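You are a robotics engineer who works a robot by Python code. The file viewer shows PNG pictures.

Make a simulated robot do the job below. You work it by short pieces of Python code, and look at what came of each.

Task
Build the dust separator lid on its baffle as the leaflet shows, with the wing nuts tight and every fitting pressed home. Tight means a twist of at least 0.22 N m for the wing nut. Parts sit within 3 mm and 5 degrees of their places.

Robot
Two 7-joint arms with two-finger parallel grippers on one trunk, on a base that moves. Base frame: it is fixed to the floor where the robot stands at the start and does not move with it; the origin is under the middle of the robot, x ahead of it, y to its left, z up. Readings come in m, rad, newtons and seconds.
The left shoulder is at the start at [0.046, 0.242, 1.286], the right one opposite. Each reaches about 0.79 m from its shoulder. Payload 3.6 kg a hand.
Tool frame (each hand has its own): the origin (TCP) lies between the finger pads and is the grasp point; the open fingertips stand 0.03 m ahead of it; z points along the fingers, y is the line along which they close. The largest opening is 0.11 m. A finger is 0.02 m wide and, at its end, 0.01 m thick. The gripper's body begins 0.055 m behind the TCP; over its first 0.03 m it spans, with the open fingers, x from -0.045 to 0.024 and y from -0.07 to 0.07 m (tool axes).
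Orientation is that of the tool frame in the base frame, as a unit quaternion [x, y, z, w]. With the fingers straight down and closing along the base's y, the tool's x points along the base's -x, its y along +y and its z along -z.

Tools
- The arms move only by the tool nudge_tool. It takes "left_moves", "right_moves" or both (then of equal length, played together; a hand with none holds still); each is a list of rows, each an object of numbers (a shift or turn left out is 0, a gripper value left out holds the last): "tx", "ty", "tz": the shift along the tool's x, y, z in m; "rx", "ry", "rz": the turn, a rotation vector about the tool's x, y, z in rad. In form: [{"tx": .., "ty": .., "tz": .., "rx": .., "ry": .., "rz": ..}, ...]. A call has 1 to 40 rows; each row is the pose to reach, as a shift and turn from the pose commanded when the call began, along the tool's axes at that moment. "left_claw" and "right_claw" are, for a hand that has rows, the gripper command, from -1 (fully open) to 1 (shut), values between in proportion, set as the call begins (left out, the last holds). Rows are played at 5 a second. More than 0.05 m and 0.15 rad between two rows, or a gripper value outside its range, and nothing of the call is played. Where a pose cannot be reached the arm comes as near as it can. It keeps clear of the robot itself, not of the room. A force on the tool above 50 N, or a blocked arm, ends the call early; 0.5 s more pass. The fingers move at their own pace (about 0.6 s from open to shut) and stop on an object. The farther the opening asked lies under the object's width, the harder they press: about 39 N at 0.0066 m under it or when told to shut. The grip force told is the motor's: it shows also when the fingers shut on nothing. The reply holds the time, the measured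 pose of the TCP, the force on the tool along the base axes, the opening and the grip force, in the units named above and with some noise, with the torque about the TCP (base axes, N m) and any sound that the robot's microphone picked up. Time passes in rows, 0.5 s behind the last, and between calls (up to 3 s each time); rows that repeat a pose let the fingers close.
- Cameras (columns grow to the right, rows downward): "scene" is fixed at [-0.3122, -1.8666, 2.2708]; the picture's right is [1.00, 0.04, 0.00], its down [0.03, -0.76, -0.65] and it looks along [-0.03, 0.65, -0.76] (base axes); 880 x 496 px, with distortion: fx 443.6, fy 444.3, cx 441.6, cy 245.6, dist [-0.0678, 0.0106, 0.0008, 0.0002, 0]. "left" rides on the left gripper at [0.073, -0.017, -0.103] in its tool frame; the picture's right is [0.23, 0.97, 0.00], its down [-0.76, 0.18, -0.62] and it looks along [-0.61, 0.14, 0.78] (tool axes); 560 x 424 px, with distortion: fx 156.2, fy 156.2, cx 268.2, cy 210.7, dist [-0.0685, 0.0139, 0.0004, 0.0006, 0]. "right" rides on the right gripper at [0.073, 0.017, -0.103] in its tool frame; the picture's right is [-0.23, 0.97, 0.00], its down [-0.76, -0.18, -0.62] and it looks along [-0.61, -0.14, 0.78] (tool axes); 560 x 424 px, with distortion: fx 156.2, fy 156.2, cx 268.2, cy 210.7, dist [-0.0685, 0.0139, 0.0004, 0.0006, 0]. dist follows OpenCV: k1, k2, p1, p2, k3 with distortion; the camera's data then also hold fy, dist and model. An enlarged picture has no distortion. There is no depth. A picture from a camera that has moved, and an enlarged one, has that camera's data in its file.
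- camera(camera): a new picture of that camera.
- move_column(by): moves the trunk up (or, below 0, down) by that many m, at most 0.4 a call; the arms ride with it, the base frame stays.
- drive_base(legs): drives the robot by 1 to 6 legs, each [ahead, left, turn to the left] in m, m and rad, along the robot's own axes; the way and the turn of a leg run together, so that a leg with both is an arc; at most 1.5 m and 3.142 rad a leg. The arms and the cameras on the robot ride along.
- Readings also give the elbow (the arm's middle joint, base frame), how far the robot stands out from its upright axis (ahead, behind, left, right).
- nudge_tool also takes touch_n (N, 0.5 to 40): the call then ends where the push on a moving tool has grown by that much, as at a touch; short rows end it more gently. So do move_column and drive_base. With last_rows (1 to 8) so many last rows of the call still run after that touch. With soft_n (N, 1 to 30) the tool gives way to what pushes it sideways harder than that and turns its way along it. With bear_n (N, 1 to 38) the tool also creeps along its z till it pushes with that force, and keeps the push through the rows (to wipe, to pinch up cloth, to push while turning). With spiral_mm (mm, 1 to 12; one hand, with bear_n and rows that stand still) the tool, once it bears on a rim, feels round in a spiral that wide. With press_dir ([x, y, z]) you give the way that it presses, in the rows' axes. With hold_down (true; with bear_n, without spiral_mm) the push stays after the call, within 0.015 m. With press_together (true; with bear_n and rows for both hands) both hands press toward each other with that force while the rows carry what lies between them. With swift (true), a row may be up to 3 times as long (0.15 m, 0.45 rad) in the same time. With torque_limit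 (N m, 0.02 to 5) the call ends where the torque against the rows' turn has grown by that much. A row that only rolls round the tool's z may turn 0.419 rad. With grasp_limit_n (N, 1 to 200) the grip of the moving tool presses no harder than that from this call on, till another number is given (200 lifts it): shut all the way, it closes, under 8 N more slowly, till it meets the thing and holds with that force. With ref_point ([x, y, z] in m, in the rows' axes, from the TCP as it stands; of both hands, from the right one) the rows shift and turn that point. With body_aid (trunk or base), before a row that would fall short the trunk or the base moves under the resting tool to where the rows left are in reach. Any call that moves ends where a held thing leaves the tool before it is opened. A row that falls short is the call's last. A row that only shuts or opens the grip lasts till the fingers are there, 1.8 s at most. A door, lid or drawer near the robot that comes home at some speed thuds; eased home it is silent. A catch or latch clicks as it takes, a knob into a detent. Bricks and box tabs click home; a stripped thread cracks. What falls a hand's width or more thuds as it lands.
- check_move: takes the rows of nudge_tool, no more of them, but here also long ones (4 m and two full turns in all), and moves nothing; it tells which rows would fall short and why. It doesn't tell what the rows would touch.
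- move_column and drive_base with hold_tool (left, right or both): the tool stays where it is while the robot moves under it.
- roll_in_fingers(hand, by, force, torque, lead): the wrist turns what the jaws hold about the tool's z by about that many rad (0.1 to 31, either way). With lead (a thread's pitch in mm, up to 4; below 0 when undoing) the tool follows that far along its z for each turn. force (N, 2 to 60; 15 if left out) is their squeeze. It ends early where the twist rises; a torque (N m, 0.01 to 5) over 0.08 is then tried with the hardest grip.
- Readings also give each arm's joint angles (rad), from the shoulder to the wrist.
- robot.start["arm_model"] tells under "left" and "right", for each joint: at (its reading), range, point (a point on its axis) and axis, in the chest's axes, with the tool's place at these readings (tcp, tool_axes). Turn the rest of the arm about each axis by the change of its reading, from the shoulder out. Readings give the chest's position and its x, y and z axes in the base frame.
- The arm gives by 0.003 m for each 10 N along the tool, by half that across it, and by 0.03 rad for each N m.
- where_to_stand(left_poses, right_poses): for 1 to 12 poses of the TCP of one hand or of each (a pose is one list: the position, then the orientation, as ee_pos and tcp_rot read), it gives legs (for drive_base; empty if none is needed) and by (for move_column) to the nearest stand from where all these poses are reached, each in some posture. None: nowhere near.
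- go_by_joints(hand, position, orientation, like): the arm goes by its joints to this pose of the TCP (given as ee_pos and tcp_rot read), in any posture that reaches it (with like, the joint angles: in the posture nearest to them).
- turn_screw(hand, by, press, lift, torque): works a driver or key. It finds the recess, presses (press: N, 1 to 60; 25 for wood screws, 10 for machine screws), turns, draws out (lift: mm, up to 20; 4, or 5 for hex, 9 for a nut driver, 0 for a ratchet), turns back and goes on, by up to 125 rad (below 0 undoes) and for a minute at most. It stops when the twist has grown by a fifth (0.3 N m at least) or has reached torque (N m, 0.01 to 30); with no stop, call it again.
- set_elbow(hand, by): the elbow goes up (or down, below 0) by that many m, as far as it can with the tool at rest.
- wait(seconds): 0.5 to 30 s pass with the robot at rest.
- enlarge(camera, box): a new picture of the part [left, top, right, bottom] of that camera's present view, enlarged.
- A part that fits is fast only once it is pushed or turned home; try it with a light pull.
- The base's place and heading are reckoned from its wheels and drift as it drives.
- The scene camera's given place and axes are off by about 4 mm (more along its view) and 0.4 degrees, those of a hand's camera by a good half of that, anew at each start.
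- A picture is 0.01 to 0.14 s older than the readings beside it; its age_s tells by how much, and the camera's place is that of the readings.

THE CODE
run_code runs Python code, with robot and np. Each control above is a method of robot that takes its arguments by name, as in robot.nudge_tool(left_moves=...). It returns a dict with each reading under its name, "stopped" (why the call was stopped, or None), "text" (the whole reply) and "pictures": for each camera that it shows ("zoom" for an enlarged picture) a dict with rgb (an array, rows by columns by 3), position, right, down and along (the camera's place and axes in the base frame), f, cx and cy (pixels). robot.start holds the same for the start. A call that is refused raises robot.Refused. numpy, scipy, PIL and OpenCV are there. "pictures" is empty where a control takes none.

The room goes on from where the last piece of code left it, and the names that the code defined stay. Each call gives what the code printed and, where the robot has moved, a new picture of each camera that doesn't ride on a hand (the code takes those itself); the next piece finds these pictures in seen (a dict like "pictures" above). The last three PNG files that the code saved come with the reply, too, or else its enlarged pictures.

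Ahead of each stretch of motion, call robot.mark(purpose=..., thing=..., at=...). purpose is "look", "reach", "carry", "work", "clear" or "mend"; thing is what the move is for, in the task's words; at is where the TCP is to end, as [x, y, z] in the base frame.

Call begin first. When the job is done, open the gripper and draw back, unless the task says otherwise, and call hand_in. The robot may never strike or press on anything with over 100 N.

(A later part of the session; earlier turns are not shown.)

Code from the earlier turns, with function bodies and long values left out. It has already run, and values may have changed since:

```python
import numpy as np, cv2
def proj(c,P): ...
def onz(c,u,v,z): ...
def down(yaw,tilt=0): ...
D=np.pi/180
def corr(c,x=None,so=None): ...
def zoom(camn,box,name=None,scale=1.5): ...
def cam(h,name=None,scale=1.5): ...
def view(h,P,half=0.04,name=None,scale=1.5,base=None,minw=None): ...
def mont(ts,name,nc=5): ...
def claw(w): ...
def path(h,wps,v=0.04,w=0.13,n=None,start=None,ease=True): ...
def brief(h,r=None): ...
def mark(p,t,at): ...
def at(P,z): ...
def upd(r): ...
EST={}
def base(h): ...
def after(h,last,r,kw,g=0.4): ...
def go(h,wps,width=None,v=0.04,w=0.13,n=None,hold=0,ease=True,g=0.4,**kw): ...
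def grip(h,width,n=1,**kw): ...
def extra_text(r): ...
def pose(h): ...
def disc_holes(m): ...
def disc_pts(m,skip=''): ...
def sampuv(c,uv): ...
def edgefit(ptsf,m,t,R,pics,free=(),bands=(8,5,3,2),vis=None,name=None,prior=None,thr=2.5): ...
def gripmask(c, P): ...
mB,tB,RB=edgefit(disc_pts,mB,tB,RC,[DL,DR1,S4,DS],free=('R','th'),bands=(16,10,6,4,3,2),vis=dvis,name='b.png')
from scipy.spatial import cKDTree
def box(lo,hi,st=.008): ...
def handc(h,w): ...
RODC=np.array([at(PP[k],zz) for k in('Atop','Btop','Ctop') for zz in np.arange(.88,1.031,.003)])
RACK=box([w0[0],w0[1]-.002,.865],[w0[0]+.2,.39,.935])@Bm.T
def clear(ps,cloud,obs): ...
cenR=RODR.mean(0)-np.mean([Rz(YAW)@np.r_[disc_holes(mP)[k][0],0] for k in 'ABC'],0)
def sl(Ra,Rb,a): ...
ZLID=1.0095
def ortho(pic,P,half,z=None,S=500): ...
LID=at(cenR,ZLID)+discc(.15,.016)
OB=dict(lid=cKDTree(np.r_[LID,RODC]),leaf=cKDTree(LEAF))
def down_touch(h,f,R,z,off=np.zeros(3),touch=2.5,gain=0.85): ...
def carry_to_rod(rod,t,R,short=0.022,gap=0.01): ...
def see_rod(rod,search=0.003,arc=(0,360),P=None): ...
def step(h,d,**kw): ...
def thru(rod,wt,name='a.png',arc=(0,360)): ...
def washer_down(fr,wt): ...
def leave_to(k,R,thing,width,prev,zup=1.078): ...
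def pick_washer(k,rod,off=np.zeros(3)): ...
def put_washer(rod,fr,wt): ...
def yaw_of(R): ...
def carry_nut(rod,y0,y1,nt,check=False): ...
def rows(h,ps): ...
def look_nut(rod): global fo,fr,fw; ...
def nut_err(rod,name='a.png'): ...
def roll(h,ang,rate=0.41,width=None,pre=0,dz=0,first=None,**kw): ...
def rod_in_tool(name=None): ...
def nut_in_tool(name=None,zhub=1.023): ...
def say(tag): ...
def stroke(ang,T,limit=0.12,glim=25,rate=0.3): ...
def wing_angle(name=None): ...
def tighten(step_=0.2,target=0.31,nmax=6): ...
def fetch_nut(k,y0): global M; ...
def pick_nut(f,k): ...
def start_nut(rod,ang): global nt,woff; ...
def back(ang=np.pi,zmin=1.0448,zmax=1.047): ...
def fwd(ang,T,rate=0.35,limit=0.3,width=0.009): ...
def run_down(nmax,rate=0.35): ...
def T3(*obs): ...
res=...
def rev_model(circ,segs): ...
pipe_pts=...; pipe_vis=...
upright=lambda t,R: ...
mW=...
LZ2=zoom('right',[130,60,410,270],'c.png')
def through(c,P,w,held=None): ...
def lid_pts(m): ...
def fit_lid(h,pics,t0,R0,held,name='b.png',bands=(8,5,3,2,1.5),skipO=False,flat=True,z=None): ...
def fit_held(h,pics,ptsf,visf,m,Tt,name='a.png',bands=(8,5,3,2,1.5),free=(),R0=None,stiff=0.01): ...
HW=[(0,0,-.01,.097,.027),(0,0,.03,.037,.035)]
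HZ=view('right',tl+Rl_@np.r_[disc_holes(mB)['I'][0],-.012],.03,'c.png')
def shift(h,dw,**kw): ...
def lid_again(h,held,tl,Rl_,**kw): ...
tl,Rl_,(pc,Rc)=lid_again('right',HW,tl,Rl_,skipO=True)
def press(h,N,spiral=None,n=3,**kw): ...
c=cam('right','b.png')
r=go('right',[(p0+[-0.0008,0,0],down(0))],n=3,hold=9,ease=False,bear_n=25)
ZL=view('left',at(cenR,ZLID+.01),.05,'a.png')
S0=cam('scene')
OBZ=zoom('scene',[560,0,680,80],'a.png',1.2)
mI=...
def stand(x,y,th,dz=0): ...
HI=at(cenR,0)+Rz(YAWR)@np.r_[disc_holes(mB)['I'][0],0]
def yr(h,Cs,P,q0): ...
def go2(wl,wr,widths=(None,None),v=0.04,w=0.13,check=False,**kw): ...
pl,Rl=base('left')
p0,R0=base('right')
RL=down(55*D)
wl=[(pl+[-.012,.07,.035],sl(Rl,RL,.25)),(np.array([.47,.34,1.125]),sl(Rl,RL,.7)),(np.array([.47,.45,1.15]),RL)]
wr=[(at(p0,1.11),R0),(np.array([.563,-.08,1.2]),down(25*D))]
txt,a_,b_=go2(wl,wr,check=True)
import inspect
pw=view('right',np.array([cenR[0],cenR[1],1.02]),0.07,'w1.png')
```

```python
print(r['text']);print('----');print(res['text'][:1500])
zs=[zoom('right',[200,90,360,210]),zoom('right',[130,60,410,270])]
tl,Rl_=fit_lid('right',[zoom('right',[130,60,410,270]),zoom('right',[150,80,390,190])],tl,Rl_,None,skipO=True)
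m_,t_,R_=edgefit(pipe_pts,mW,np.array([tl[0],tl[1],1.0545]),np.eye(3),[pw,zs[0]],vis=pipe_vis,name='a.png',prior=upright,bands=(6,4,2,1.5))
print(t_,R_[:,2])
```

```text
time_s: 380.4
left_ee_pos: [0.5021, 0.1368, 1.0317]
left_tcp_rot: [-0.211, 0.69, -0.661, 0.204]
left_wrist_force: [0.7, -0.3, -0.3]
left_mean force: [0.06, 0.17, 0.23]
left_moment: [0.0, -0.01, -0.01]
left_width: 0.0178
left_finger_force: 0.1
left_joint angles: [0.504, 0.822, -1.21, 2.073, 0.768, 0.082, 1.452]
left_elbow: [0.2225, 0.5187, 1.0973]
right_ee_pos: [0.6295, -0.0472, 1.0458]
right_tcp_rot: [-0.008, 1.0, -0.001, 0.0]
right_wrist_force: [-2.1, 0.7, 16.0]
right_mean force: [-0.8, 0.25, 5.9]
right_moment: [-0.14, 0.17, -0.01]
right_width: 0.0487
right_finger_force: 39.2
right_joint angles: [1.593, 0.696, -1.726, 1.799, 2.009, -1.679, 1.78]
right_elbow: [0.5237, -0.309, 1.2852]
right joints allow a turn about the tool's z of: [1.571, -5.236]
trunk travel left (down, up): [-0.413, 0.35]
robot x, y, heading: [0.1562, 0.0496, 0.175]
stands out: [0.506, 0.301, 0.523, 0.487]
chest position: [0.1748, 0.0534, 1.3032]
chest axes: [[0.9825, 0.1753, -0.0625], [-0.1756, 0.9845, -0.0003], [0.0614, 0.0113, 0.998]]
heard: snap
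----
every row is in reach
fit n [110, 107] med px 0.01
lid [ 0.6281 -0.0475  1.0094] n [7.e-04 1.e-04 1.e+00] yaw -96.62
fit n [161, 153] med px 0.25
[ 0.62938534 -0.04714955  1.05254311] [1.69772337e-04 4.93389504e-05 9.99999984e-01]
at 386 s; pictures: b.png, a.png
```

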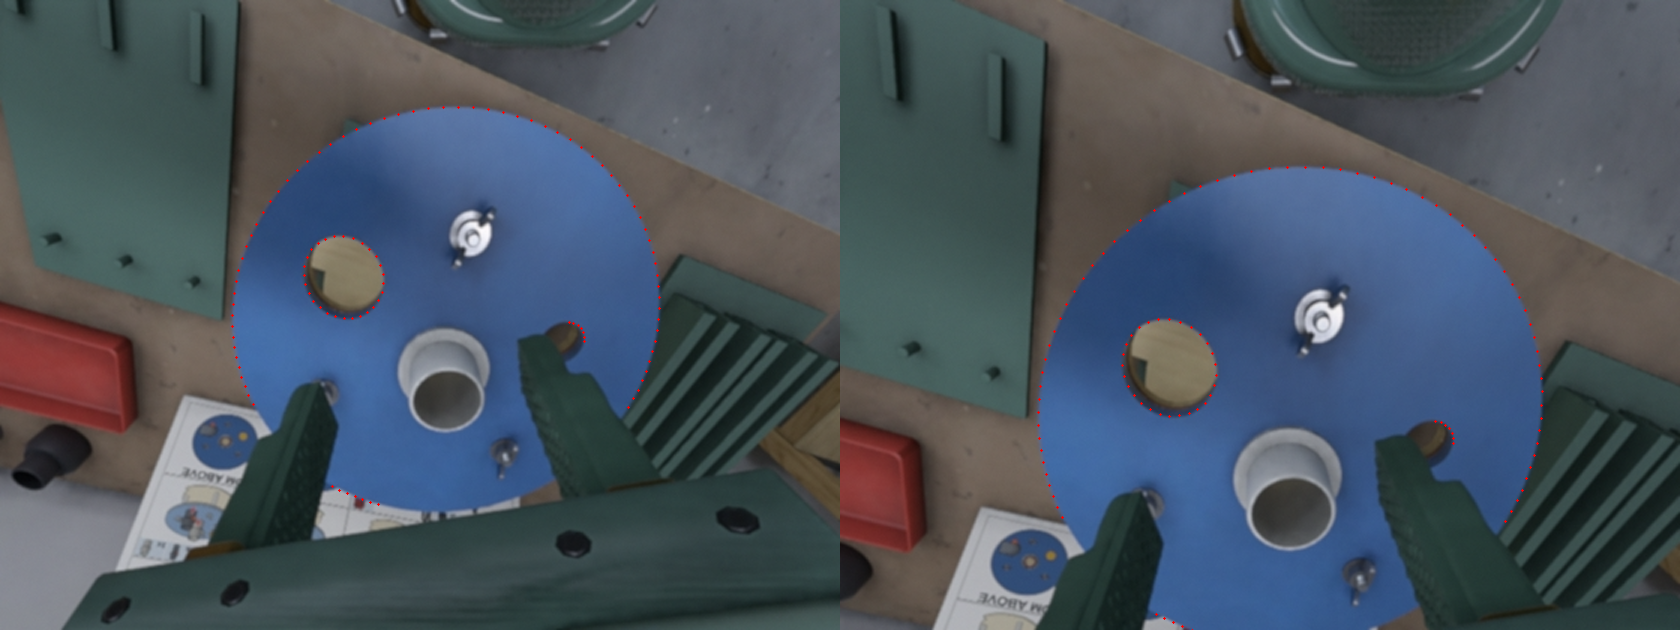

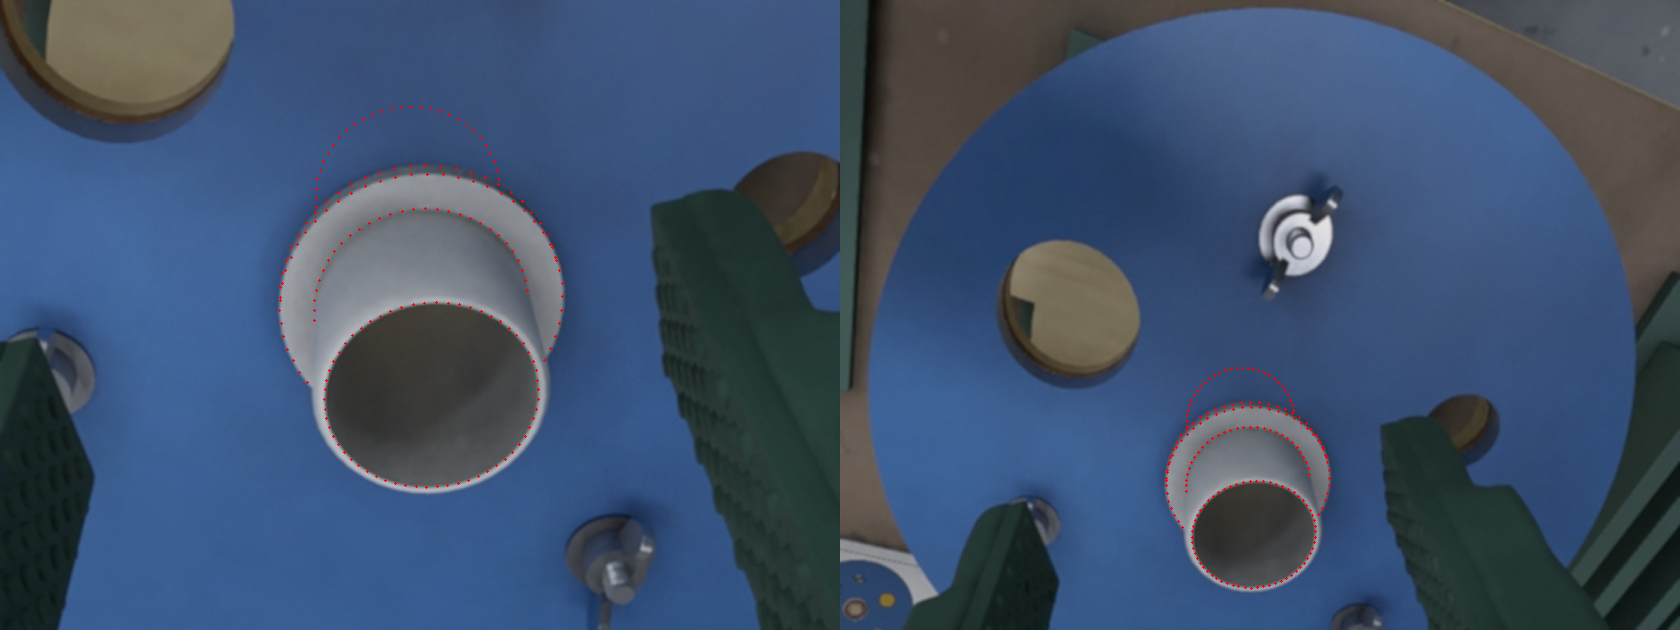

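```python
h='right'
Pw=np.array([0.6290,-0.0473,1.0545])
mark('mend','white outlet pipe',at(Pw,1.0845))
go(h,[(at(Pw,1.115),down(25*D)),(at(Pw,1.089),down(25*D))],width=0.038,v=0.03)
p=view(h,Pw,0.05,'w1.png')
```

```text
right t 387.4 p [ 0.6291 -0.0471  1.0893] z [-0.003 -0.004 -1.   ] yaw 25.0 w 0.038 grip 0.0 F [-0.3, 0.3, 0.1] M [0.02, 0.02, -0.03] q [ 1.62  0.71 -1.63  1.82  2.12 -1.83  1.43]
at 387 s; pictures: scene, w1.png
```

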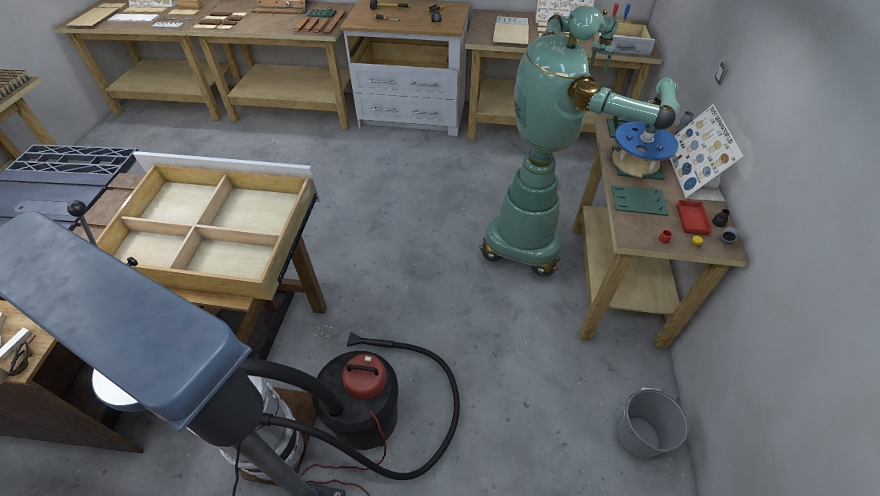

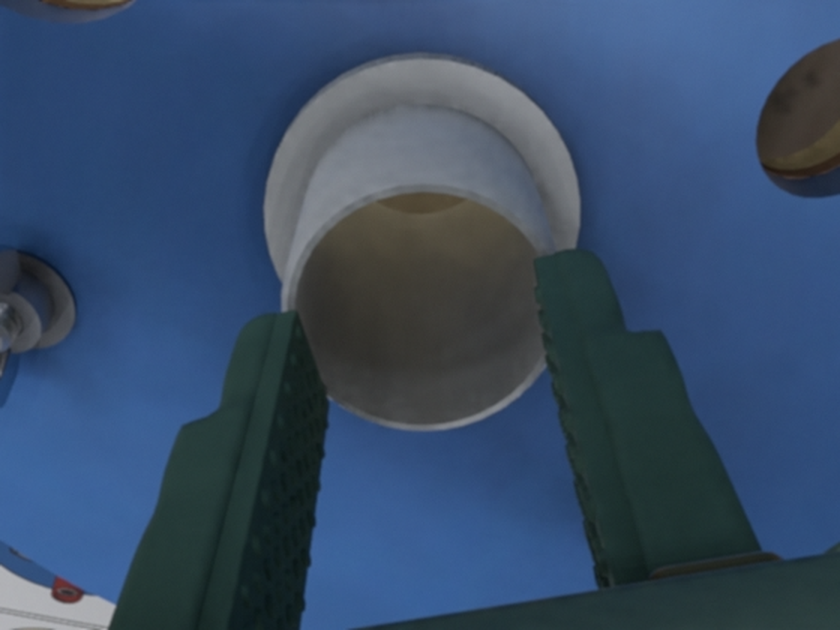

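```python
mark('work','white outlet pipe',at(Pw,1.0845))
r=go(h,[(at(Pw,1.0845),down(25*D))],n=2,hold=6,bear_n=28)
print(r['text'])
```

```text
right t 389.1 p [ 0.6297 -0.0466  1.0844] z [ 0.009  0.002 -1.   ] yaw 25.0 w 0.038 grip 0.0 F [1.6, -2.4, 28.5] M [-0.06, 0.09, -0.02] q [ 1.6   0.71 -1.62  1.82  2.09 -1.81  1.42]
  >> ['heard: snap']
time_s: 389.1
left_ee_pos: [0.468, 0.4492, 1.1503]
left_tcp_rot: [-0.463, 0.886, -0.003, 0.002]
left_wrist_force: [-1.2, -0.7, 0.2]
left_mean force: [-0.03, -0.02, 0.07]
left_moment: [0.03, 0.0, -0.02]
left_width: 0.0702
left_finger_force: 0.1
left_joint angles: [1.351, 1.237, -1.121, 2.086, 2.363, -2.21, 2.396]
left_elbow: [0.2257, 0.5963, 1.2829]
right_ee_pos: [0.6289, -0.0466, 1.0846]
right_tcp_rot: [-0.217, 0.976, -0.001, 0.005]
right_wrist_force: [1.6, -2.4, 28.5]
right_mean force: [0.98, -2.28, 27.58]
right_moment: [-0.06, 0.09, -0.02]
right_width: 0.038
right_finger_force: 0.0
right_joint angles: [1.599, 0.71, -1.625, 1.815, 2.087, -1.81, 1.415]
right_elbow: [0.5208, -0.317, 1.2929]
right joints allow a turn about the tool's z of: [2.094, -4.887]
trunk travel left (down, up): [-0.416, 0.347]
robot x, y, heading: [0.1562, 0.0496, 0.175]
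stands out: [0.505, 0.301, 0.6, 0.487]
chest position: [0.1732, 0.0525, 1.306]
chest axes: [[0.9827, 0.1753, -0.0605], [-0.1757, 0.9844, -0.0004], [0.0594, 0.011, 0.9982]]
heard: snap
at 389 s; pictures: scene
```

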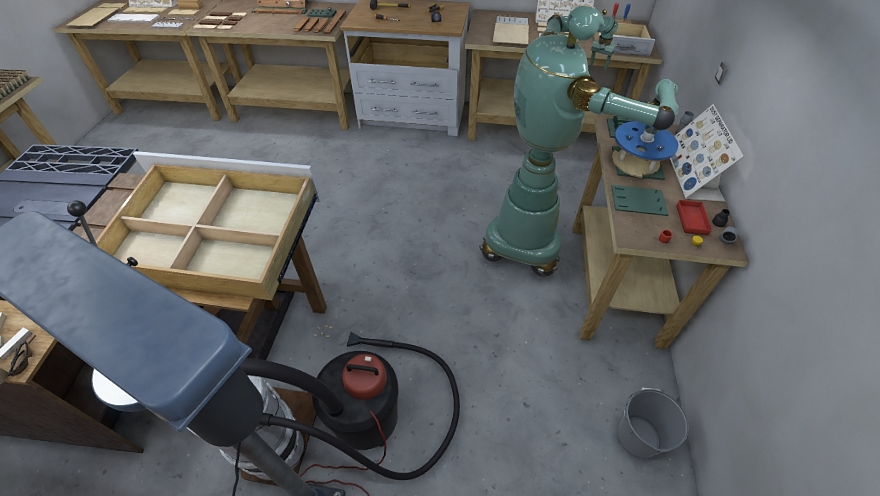

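```python
mark('clear','white outlet pipe',[0.562,-0.081,1.194])
r=go(h,[(at(Pw,1.125),down(25*D)),(np.array([0.562,-0.081,1.194]),down(25*D))],v=0.035)
print([l for l in r['text'].split('\n') if 'heard' in l])
```

```text
right t 390.8 p [ 0.5632 -0.0822  1.1833] z [-0.004 -0.    -1.   ] yaw 25.0 w 0.038 grip 0.1 F [0.0, 0.4, -0.8] M [0.01, -0.01, 0.01] q [ 1.89  0.88 -1.64  2.11  2.41 -1.94  1.61]
  >> ['heard: pop']
['heard: pop']
at 391 s; pictures: scene
```

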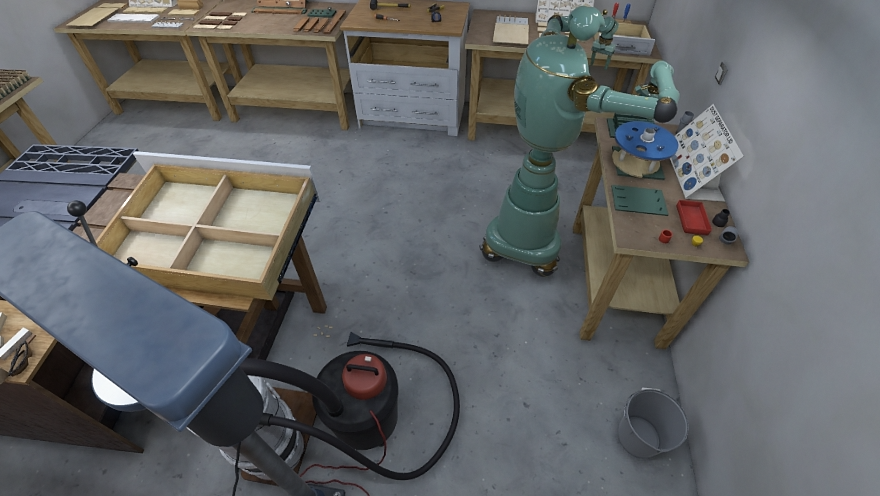

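```python
print(mB)
p1=view('right',at(HI,1.0),0.032,'w1.png')
p2=view('right',np.array([0.591,0.029,1.0]),0.025,'w2.png')
p3=view('scene',np.array([0.6,-0.09,1.0]),0.07,'w3.png')
print(p1['position'])
```

```text
{'R': 0.1495, 'th': 0.012, 'rr': 0.092, 'rh': 0.0048, 'ro': 0.0253, 'rp': 0.0156, 'pr': 0.085, 'pa': 212, 'ir': 0.092, 'ia': 335}
[ 0.4898 -0.0969  1.2872]
at 391 s; pictures: w1.png, w2.png, w3.png
```

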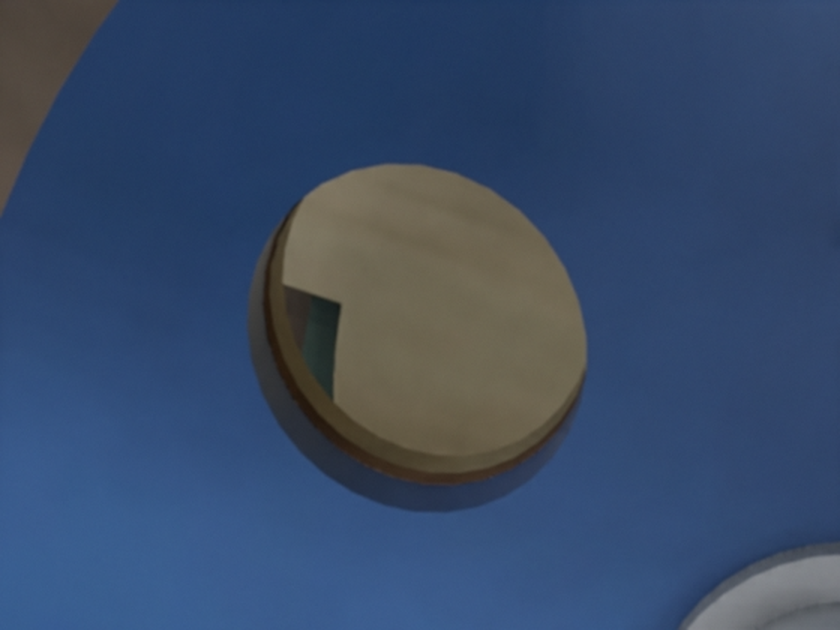

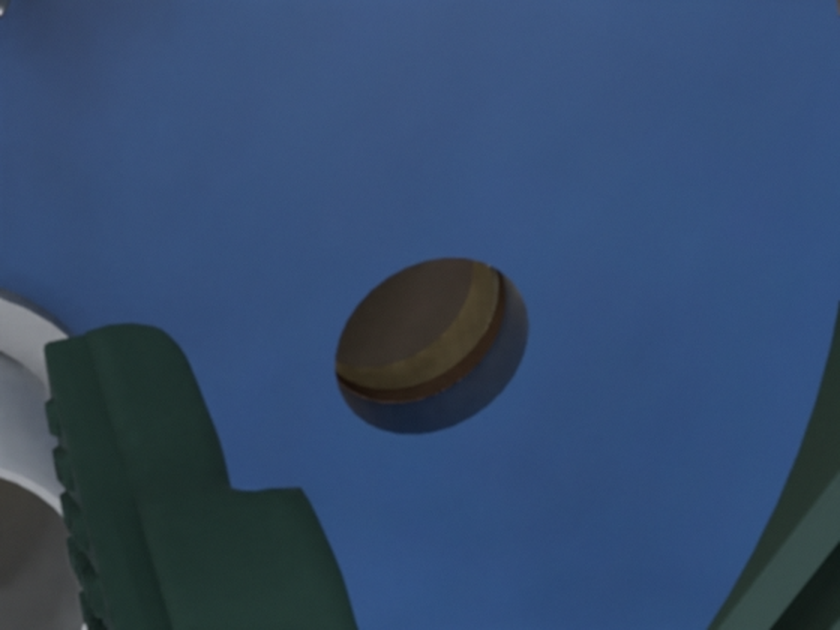

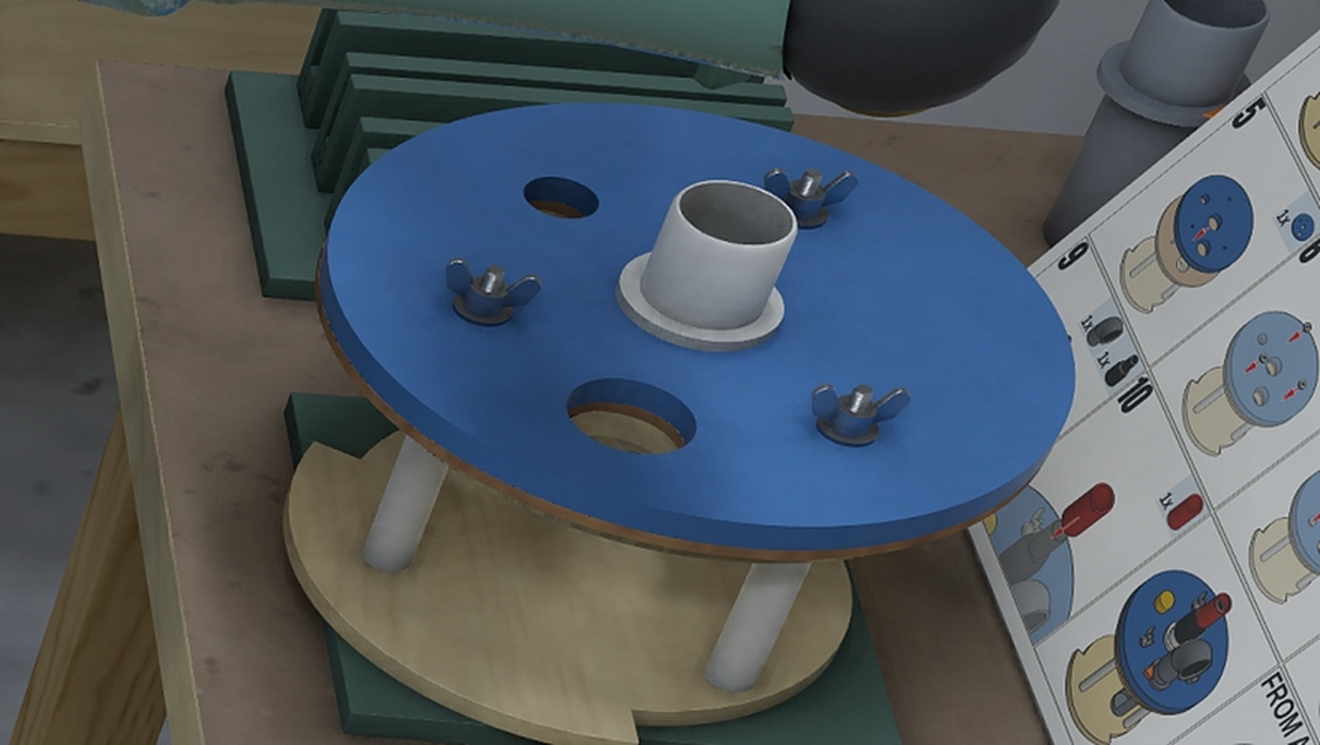

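```python
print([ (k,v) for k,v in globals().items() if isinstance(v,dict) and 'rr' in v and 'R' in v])
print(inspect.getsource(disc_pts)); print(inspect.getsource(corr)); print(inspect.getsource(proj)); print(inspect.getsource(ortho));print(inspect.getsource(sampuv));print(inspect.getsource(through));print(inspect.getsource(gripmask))
pics_all=[(k,v['name'] if 'name' in v else None,v.get('t'),v['position'].round(3).tolist()) for k,v in globals().items() if isinstance(v,dict) and 'rgb' in v and v.get('t',0)>330]
print(pics_all)
pl=view('left',np.array([0.628,-0.047,0.99]),0.16,'w1.png')
```

```text
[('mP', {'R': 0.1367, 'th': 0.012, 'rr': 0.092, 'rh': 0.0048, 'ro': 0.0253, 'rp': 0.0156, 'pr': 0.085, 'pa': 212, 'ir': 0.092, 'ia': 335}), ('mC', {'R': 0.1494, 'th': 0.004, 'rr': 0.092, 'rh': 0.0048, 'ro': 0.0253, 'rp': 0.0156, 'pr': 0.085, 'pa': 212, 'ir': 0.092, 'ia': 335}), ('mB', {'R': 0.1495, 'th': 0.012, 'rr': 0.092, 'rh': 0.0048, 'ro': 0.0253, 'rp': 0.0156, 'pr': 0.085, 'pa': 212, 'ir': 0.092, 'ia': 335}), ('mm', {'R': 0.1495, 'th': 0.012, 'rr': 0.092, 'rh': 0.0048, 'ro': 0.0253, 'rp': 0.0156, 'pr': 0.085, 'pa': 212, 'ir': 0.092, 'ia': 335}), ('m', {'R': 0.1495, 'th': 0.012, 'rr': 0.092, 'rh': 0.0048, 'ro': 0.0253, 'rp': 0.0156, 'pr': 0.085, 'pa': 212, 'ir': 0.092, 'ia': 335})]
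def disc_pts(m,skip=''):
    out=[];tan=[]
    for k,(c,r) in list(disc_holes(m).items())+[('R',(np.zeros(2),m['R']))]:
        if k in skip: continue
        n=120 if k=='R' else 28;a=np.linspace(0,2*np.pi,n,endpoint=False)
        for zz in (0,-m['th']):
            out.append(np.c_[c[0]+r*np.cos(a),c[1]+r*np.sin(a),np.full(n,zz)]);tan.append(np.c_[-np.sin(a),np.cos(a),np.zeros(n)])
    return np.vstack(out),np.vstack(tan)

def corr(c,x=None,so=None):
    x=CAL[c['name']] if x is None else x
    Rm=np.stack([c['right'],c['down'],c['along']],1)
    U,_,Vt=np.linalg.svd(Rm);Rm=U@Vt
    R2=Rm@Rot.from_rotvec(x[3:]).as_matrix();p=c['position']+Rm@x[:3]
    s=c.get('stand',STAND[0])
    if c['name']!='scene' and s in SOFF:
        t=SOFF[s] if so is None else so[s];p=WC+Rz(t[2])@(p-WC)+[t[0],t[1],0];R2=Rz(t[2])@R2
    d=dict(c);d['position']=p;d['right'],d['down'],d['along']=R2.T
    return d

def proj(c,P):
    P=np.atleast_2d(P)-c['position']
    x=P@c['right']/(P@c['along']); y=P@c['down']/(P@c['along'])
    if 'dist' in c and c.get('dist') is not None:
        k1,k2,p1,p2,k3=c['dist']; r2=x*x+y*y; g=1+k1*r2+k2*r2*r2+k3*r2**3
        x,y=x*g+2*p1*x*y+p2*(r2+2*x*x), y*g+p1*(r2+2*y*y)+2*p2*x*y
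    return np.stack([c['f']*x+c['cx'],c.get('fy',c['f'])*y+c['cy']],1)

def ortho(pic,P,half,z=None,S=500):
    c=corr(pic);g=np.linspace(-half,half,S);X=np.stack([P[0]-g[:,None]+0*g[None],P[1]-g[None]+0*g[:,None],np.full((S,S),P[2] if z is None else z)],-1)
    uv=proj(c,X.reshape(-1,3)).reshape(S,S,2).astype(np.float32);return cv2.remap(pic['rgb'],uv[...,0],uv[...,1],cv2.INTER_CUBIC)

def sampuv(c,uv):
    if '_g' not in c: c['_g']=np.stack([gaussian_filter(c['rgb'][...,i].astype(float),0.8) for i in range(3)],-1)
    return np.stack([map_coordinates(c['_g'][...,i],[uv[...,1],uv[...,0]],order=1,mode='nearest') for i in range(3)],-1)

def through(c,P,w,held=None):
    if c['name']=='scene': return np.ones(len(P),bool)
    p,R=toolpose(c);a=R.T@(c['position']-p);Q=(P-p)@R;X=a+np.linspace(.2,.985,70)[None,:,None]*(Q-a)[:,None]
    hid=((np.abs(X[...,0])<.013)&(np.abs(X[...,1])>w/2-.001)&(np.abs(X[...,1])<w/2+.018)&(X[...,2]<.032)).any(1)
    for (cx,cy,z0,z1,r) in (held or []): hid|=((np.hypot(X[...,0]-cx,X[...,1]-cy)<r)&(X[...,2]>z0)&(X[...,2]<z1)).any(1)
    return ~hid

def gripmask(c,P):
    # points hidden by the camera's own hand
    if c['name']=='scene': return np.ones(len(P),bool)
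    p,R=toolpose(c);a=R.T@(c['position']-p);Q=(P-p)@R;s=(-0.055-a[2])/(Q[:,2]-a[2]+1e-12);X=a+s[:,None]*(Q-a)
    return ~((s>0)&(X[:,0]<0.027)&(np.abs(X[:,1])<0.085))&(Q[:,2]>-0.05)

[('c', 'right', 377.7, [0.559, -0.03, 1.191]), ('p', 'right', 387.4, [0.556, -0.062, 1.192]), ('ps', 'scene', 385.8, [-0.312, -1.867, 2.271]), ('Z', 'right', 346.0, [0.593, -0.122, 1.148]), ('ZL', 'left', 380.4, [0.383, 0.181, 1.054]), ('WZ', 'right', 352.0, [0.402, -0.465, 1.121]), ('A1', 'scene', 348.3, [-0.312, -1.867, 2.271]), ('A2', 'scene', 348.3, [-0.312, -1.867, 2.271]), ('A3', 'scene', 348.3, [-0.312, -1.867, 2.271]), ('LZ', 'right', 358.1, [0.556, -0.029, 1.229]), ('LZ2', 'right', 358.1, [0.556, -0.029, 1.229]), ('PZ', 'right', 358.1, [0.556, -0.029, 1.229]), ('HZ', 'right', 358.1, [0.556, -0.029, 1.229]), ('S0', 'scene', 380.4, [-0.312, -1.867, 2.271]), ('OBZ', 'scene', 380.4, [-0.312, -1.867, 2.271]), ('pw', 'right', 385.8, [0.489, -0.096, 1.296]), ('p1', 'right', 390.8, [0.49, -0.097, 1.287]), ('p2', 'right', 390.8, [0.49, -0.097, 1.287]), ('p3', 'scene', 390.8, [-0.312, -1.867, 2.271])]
at 391 s; pictures: w1.png
```

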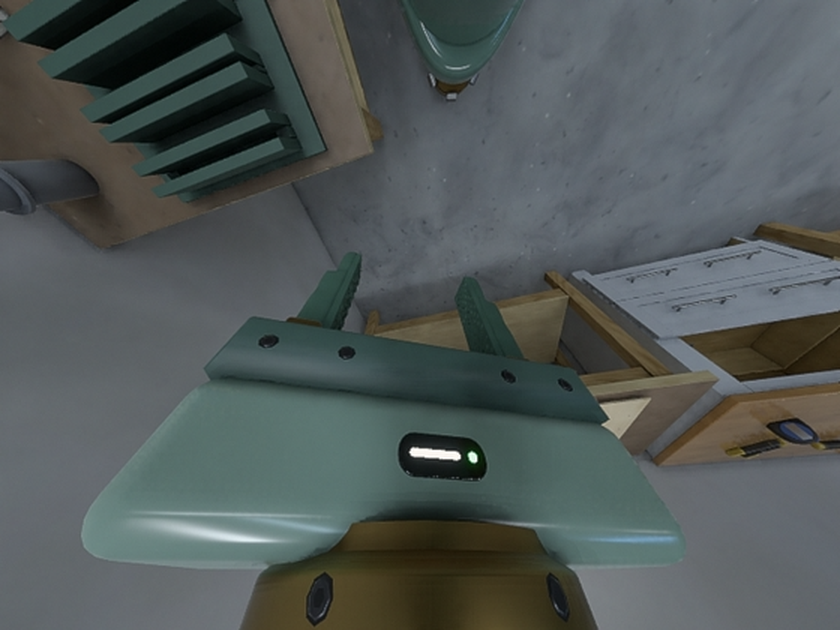

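```python
def big(p,W=840,H=630): return cv2.resize(p['rgb'],(W,H),interpolation=cv2.INTER_CUBIC)
mont([big(HZ),big(LZ2),big(ZL),big(S0),big(c),big(OBZ)],'a.png',2)
```

```text
at 391 s; pictures: a.png
```

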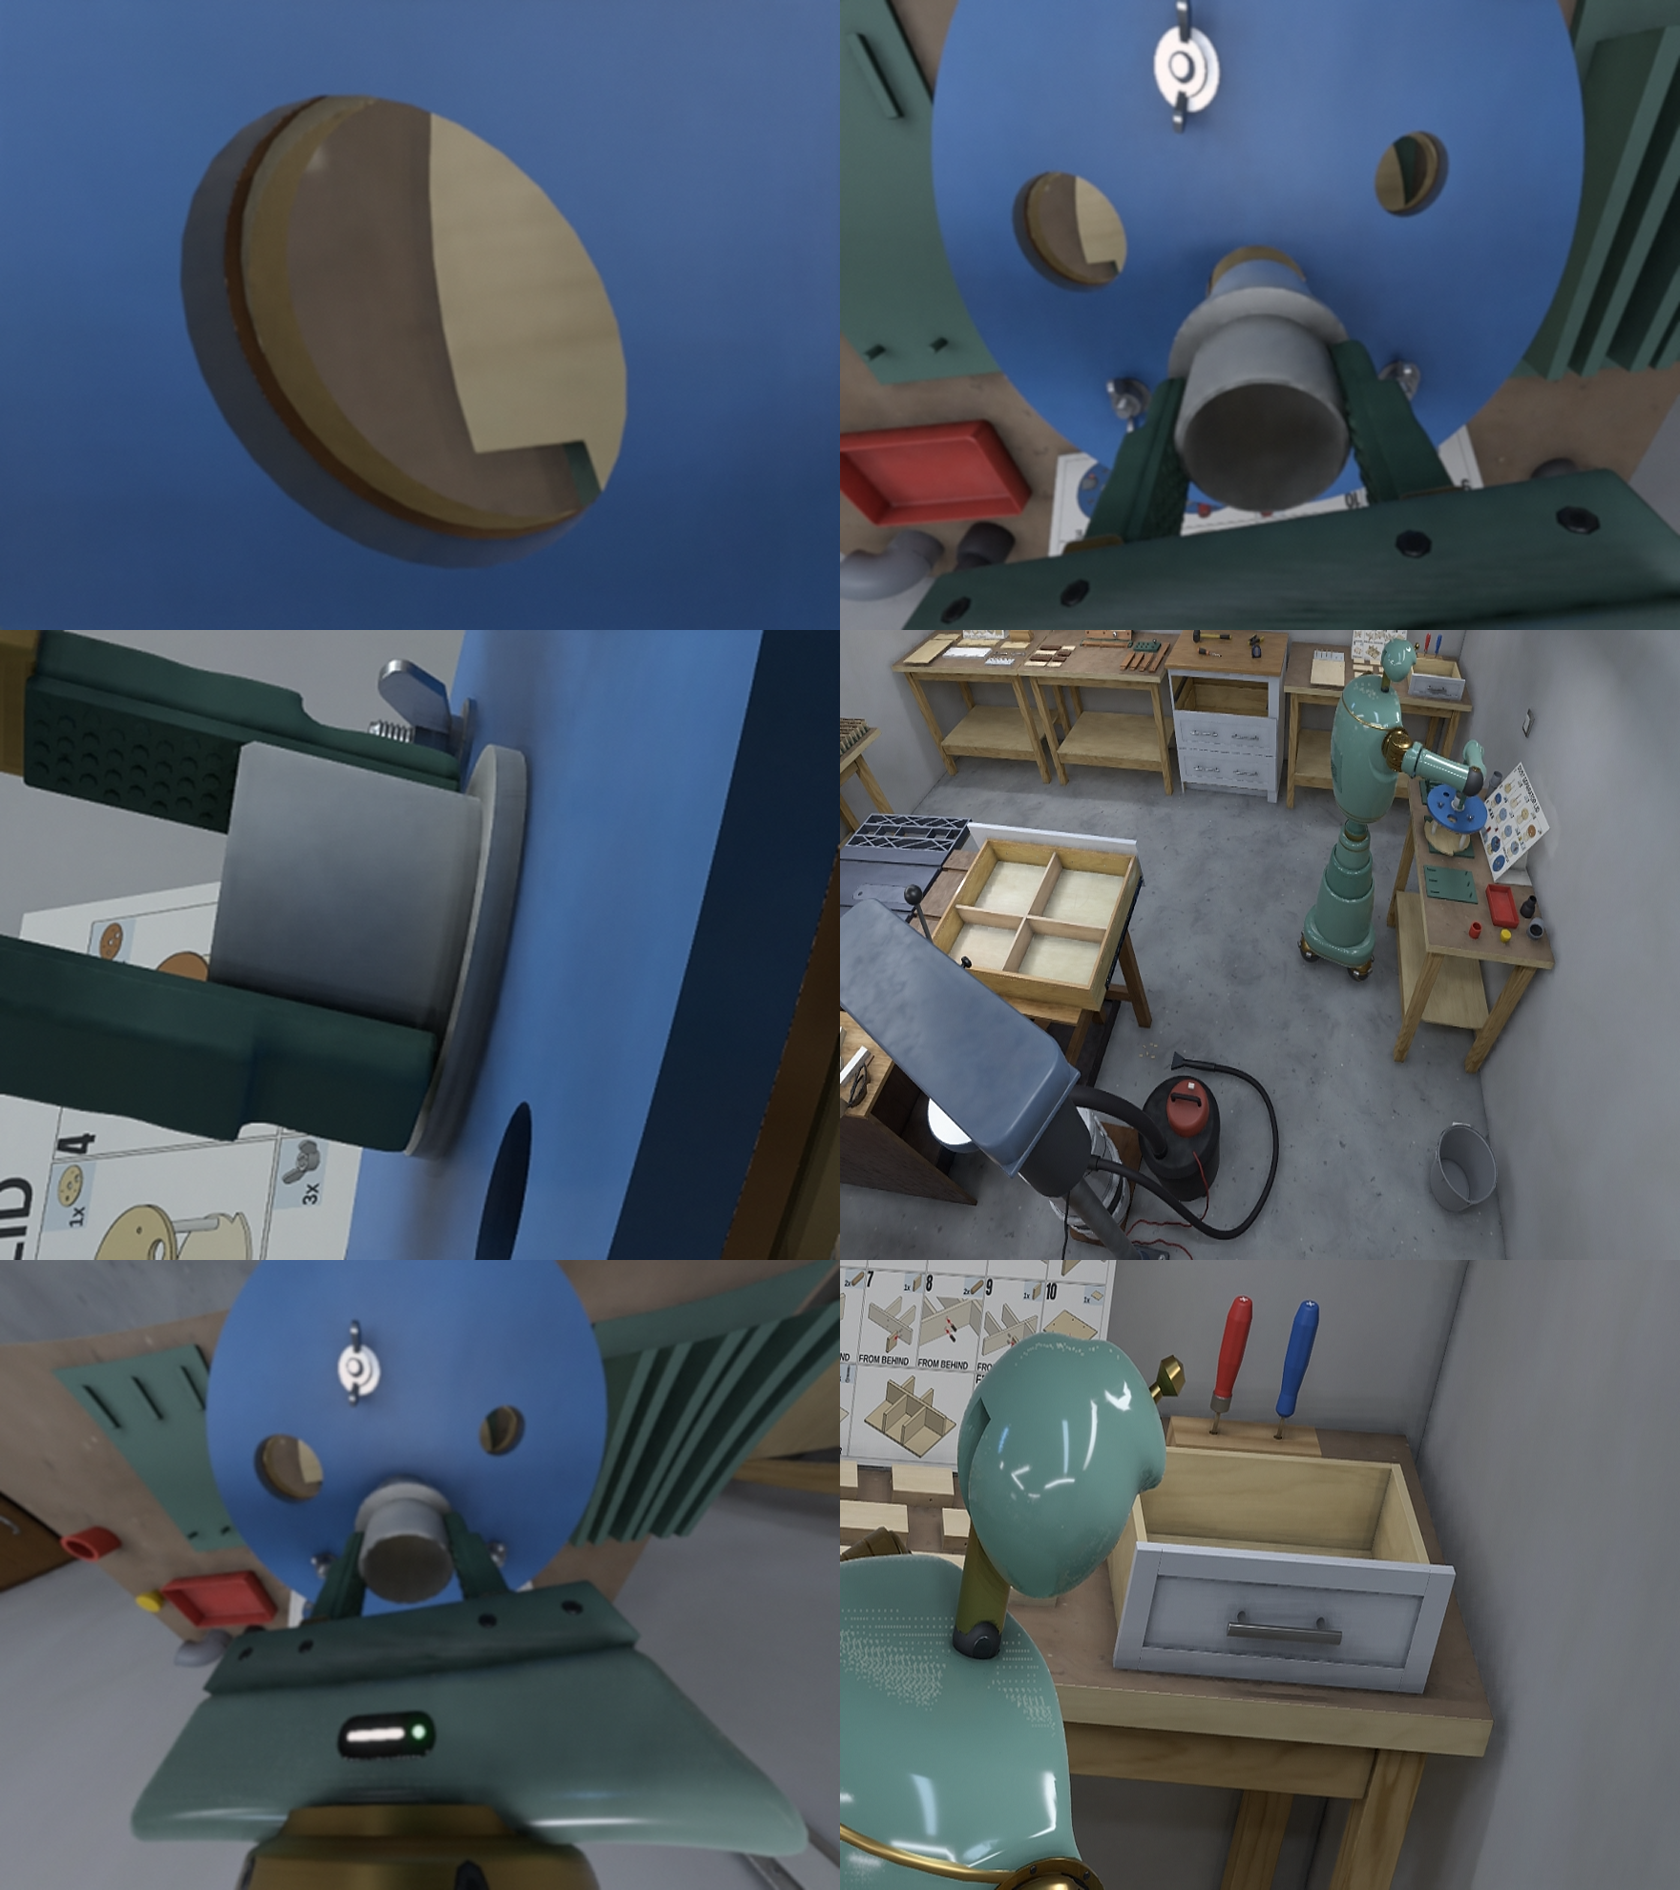

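```python
from scipy.optimize import least_squares
def edgepts(c,cen,r,z,band,angs,thr=2.0):
    P=np.c_[cen[0]+r*np.cos(angs),cen[1]+r*np.sin(angs),np.full(len(angs),z)];T=np.c_[-np.sin(angs),np.cos(angs),0*angs]
    uv=proj(c,P);d=proj(c,P+1e-4*T)-uv;nn=np.c_[-d[:,1],d[:,0]];nn/=np.linalg.norm(nn,axis=1)[:,None]
    s=np.linspace(-band,band,int(10*band)+1);X=uv[:,None]+s[None,:,None]*nn[:,None]
    g=np.linalg.norm(sampuv(c,X+.7*nn[:,None])-sampuv(c,X-.7*nn[:,None]),axis=-1);j=g.argmax(1);gm=g[np.arange(len(angs)),j]
    k=(gm>thr)&(j>0)&(j<len(s)-1);return X[np.arange(len(angs)),j][k]
def backz(c,X,z): return np.array([onz(c,x[0],x[1],z) for x in X]) if False else None
lidw=lambda k,t=tl,R=Rl_: t+R@np.r_[disc_holes(mB)[k][0],0]
print({k:lidw(k).round(4) for k in 'ABCOPI'})
ims=[]
for pic,k in [(HZ,'I'),(p1,'I'),(p2,'P')]:
    for z in (0,-.012,-.016,-.028):
        cen=lidw(k);im=ortho(pic,cen,0.032,z=ZLID+z,S=420).copy();r_=disc_holes(mB)[k][1]
        cv2.circle(im,(210*16-8,210*16-8),int(r_/0.064*419*16),(255,0,0),1,cv2.LINE_AA,4);ims.append(im)
mont(ims,'a.png',4)
```

```text
{'A': array([ 0.5362, -0.0529,  1.0095]), 'B': array([0.6892, 0.0213, 1.0094]), 'C': array([ 0.6646, -0.1319,  1.0094]), 'O': array([ 0.6281, -0.0475,  1.0094]), 'P': array([0.5916, 0.0293, 1.0094]), 'I': array([ 0.5798, -0.1258,  1.0095])}
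at 391 s; pictures: a.png
```

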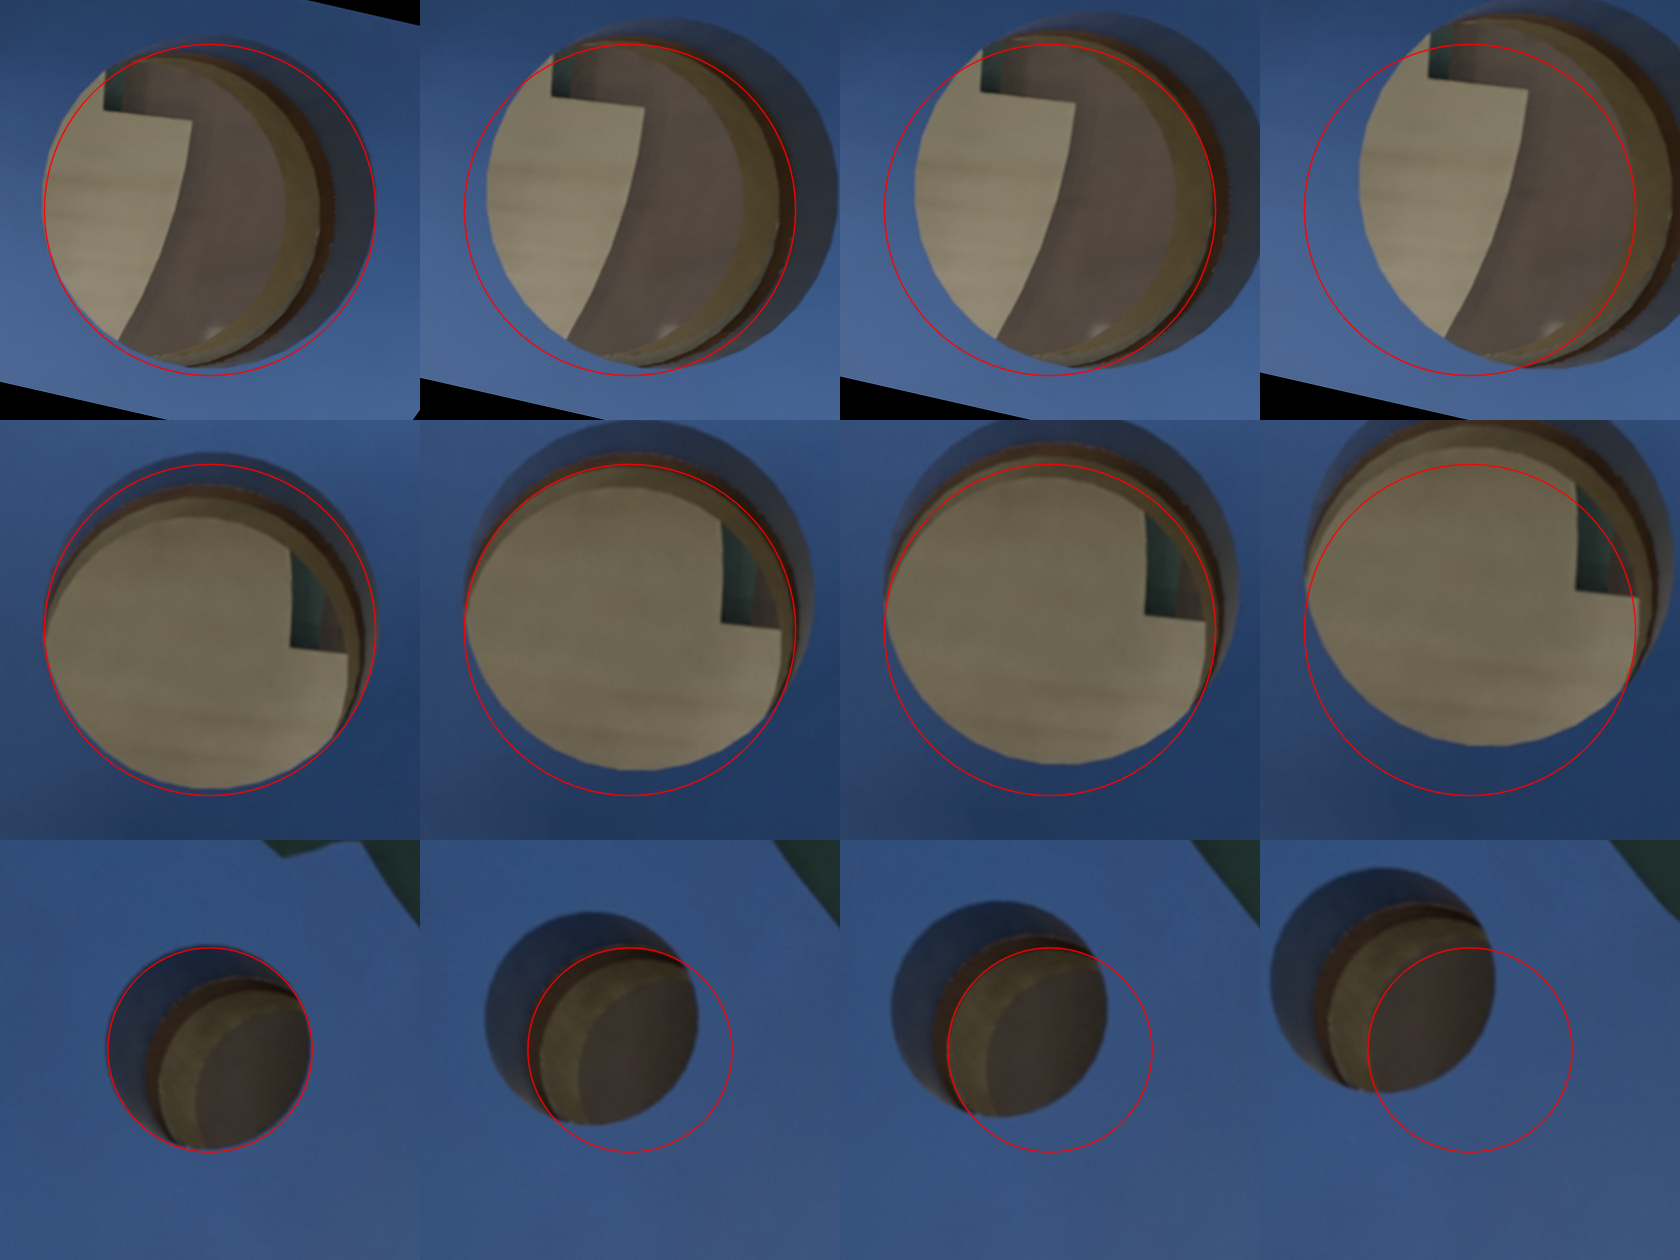

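```python
def circ_on(c,X,z,c0,r,free_r=False):
    W=np.array([onz(c,x[0],x[1],z)[:2] for x in X])
    s=least_squares(lambda x:np.linalg.norm(W-x[:2],axis=1)-(x[2] if free_r else r),np.r_[c0[:2],r],loss='cauchy',f_scale=1e-4,x_scale=1e-3)
    return s.x[:2],(s.x[2] if free_r else r),np.median(np.abs(s.fun)),len(W)
def layers(pic,k,zs=(-.012,-.016,-.028),half=65,name=None):
    c=corr(pic);cen=lidw(k)[:2];r_=disc_holes(mB)[k][1];A=np.radians(np.arange(0,360,3.))
    pxmm=np.linalg.norm(np.diff(proj(c,np.array([[*cen,ZLID],[cen[0],cen[1]+.001,ZLID]])),axis=0))
    for b in (2.2,1,.5): cen,r_,e,n=circ_on(c,edgepts(c,cen,r_,ZLID,b*pxmm,A),ZLID,cen,r_,True)
    print(k,'top',cen.round(4),'r %.5f e %.3fmm'%(r_,e*1e3),'px/mm %.1f'%pxmm,'cam',c['position'].round(3))
    d=cen-c['position'][:2];a0=np.arctan2(d[1],d[0]);A=a0+np.radians(np.arange(-half,half+1,2.));im=pic['rgb'].copy();im=cv2.resize(im,None,fx=2,fy=2,interpolation=cv2.INTER_CUBIC)
    for z in zs:
        cc=cen.copy()
        for b in (1.0,.7,.5):
            X=edgepts(c,cc,r_,ZLID+z,b*pxmm,A,1.0);cc,_,e,n=circ_on(c,X,ZLID+z,cc,r_)
        print('   z',z,'off mm',((cc-cen)*1e3).round(2),'e %.3f n %d'%(e*1e3,n),'view dir %.0f'%np.degrees(a0))
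        for x in X: cv2.circle(im,(int(round(2*x[0]+.5)),int(round(2*x[1]+.5))),1,(255,0,0),-1)
    return cv2.resize(im,(840,630))
ims=[layers(HZ,'I'),layers(p1,'I'),layers(p2,'P'),layers(pw,'I') if False else layers(p3,'I',zs=(-.012,-.016))]
mont(ims,'a.png',2)
```

```text
I top [ 0.5811 -0.1257] r 0.02546 e 0.036mm px/mm 5.3 cam [ 0.556 -0.032  1.229]
   z -0.012 off mm [-0.02 -0.02] e 0.041 n 66 view dir -75
   z -0.016 off mm [-0.06  0.45] e 0.038 n 66 view dir -75
   z -0.028 off mm [1.82 0.3 ] e 0.043 n 66 view dir -75
I top [ 0.5812 -0.126 ] r 0.02569 e 0.043mm px/mm 4.5 cam [ 0.491 -0.099  1.287]
   z -0.012 off mm [-0.03 -0.06] e 0.050 n 66 view dir -16
   z -0.016 off mm [-0.61  0.15] e 0.048 n 66 view dir -16
   z -0.028 off mm [0.81 0.08] e 0.049 n 65 view dir -16
P top [0.592  0.0296] r 0.01560 e 0.029mm px/mm 3.8 cam [ 0.491 -0.099  1.287]
   z -0.012 off mm [0.04 0.08] e 0.086 n 65 view dir 52
   z -0.016 off mm [-0.67 -0.19] e 0.034 n 66 view dir 52
   z -0.028 off mm [ 0.83 -0.42] e 0.045 n 65 view dir 52
I top [ 0.581  -0.1263] r 0.02562 e 0.079mm px/mm 1.1 cam [-0.312 -1.867  2.271]
   z -0.012 off mm [0.22 0.07] e 0.046 n 62 view dir 63
   z -0.016 off mm [-0.95 -1.05] e 0.021 n 57 view dir 63
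at 391 s; pictures: a.png
```

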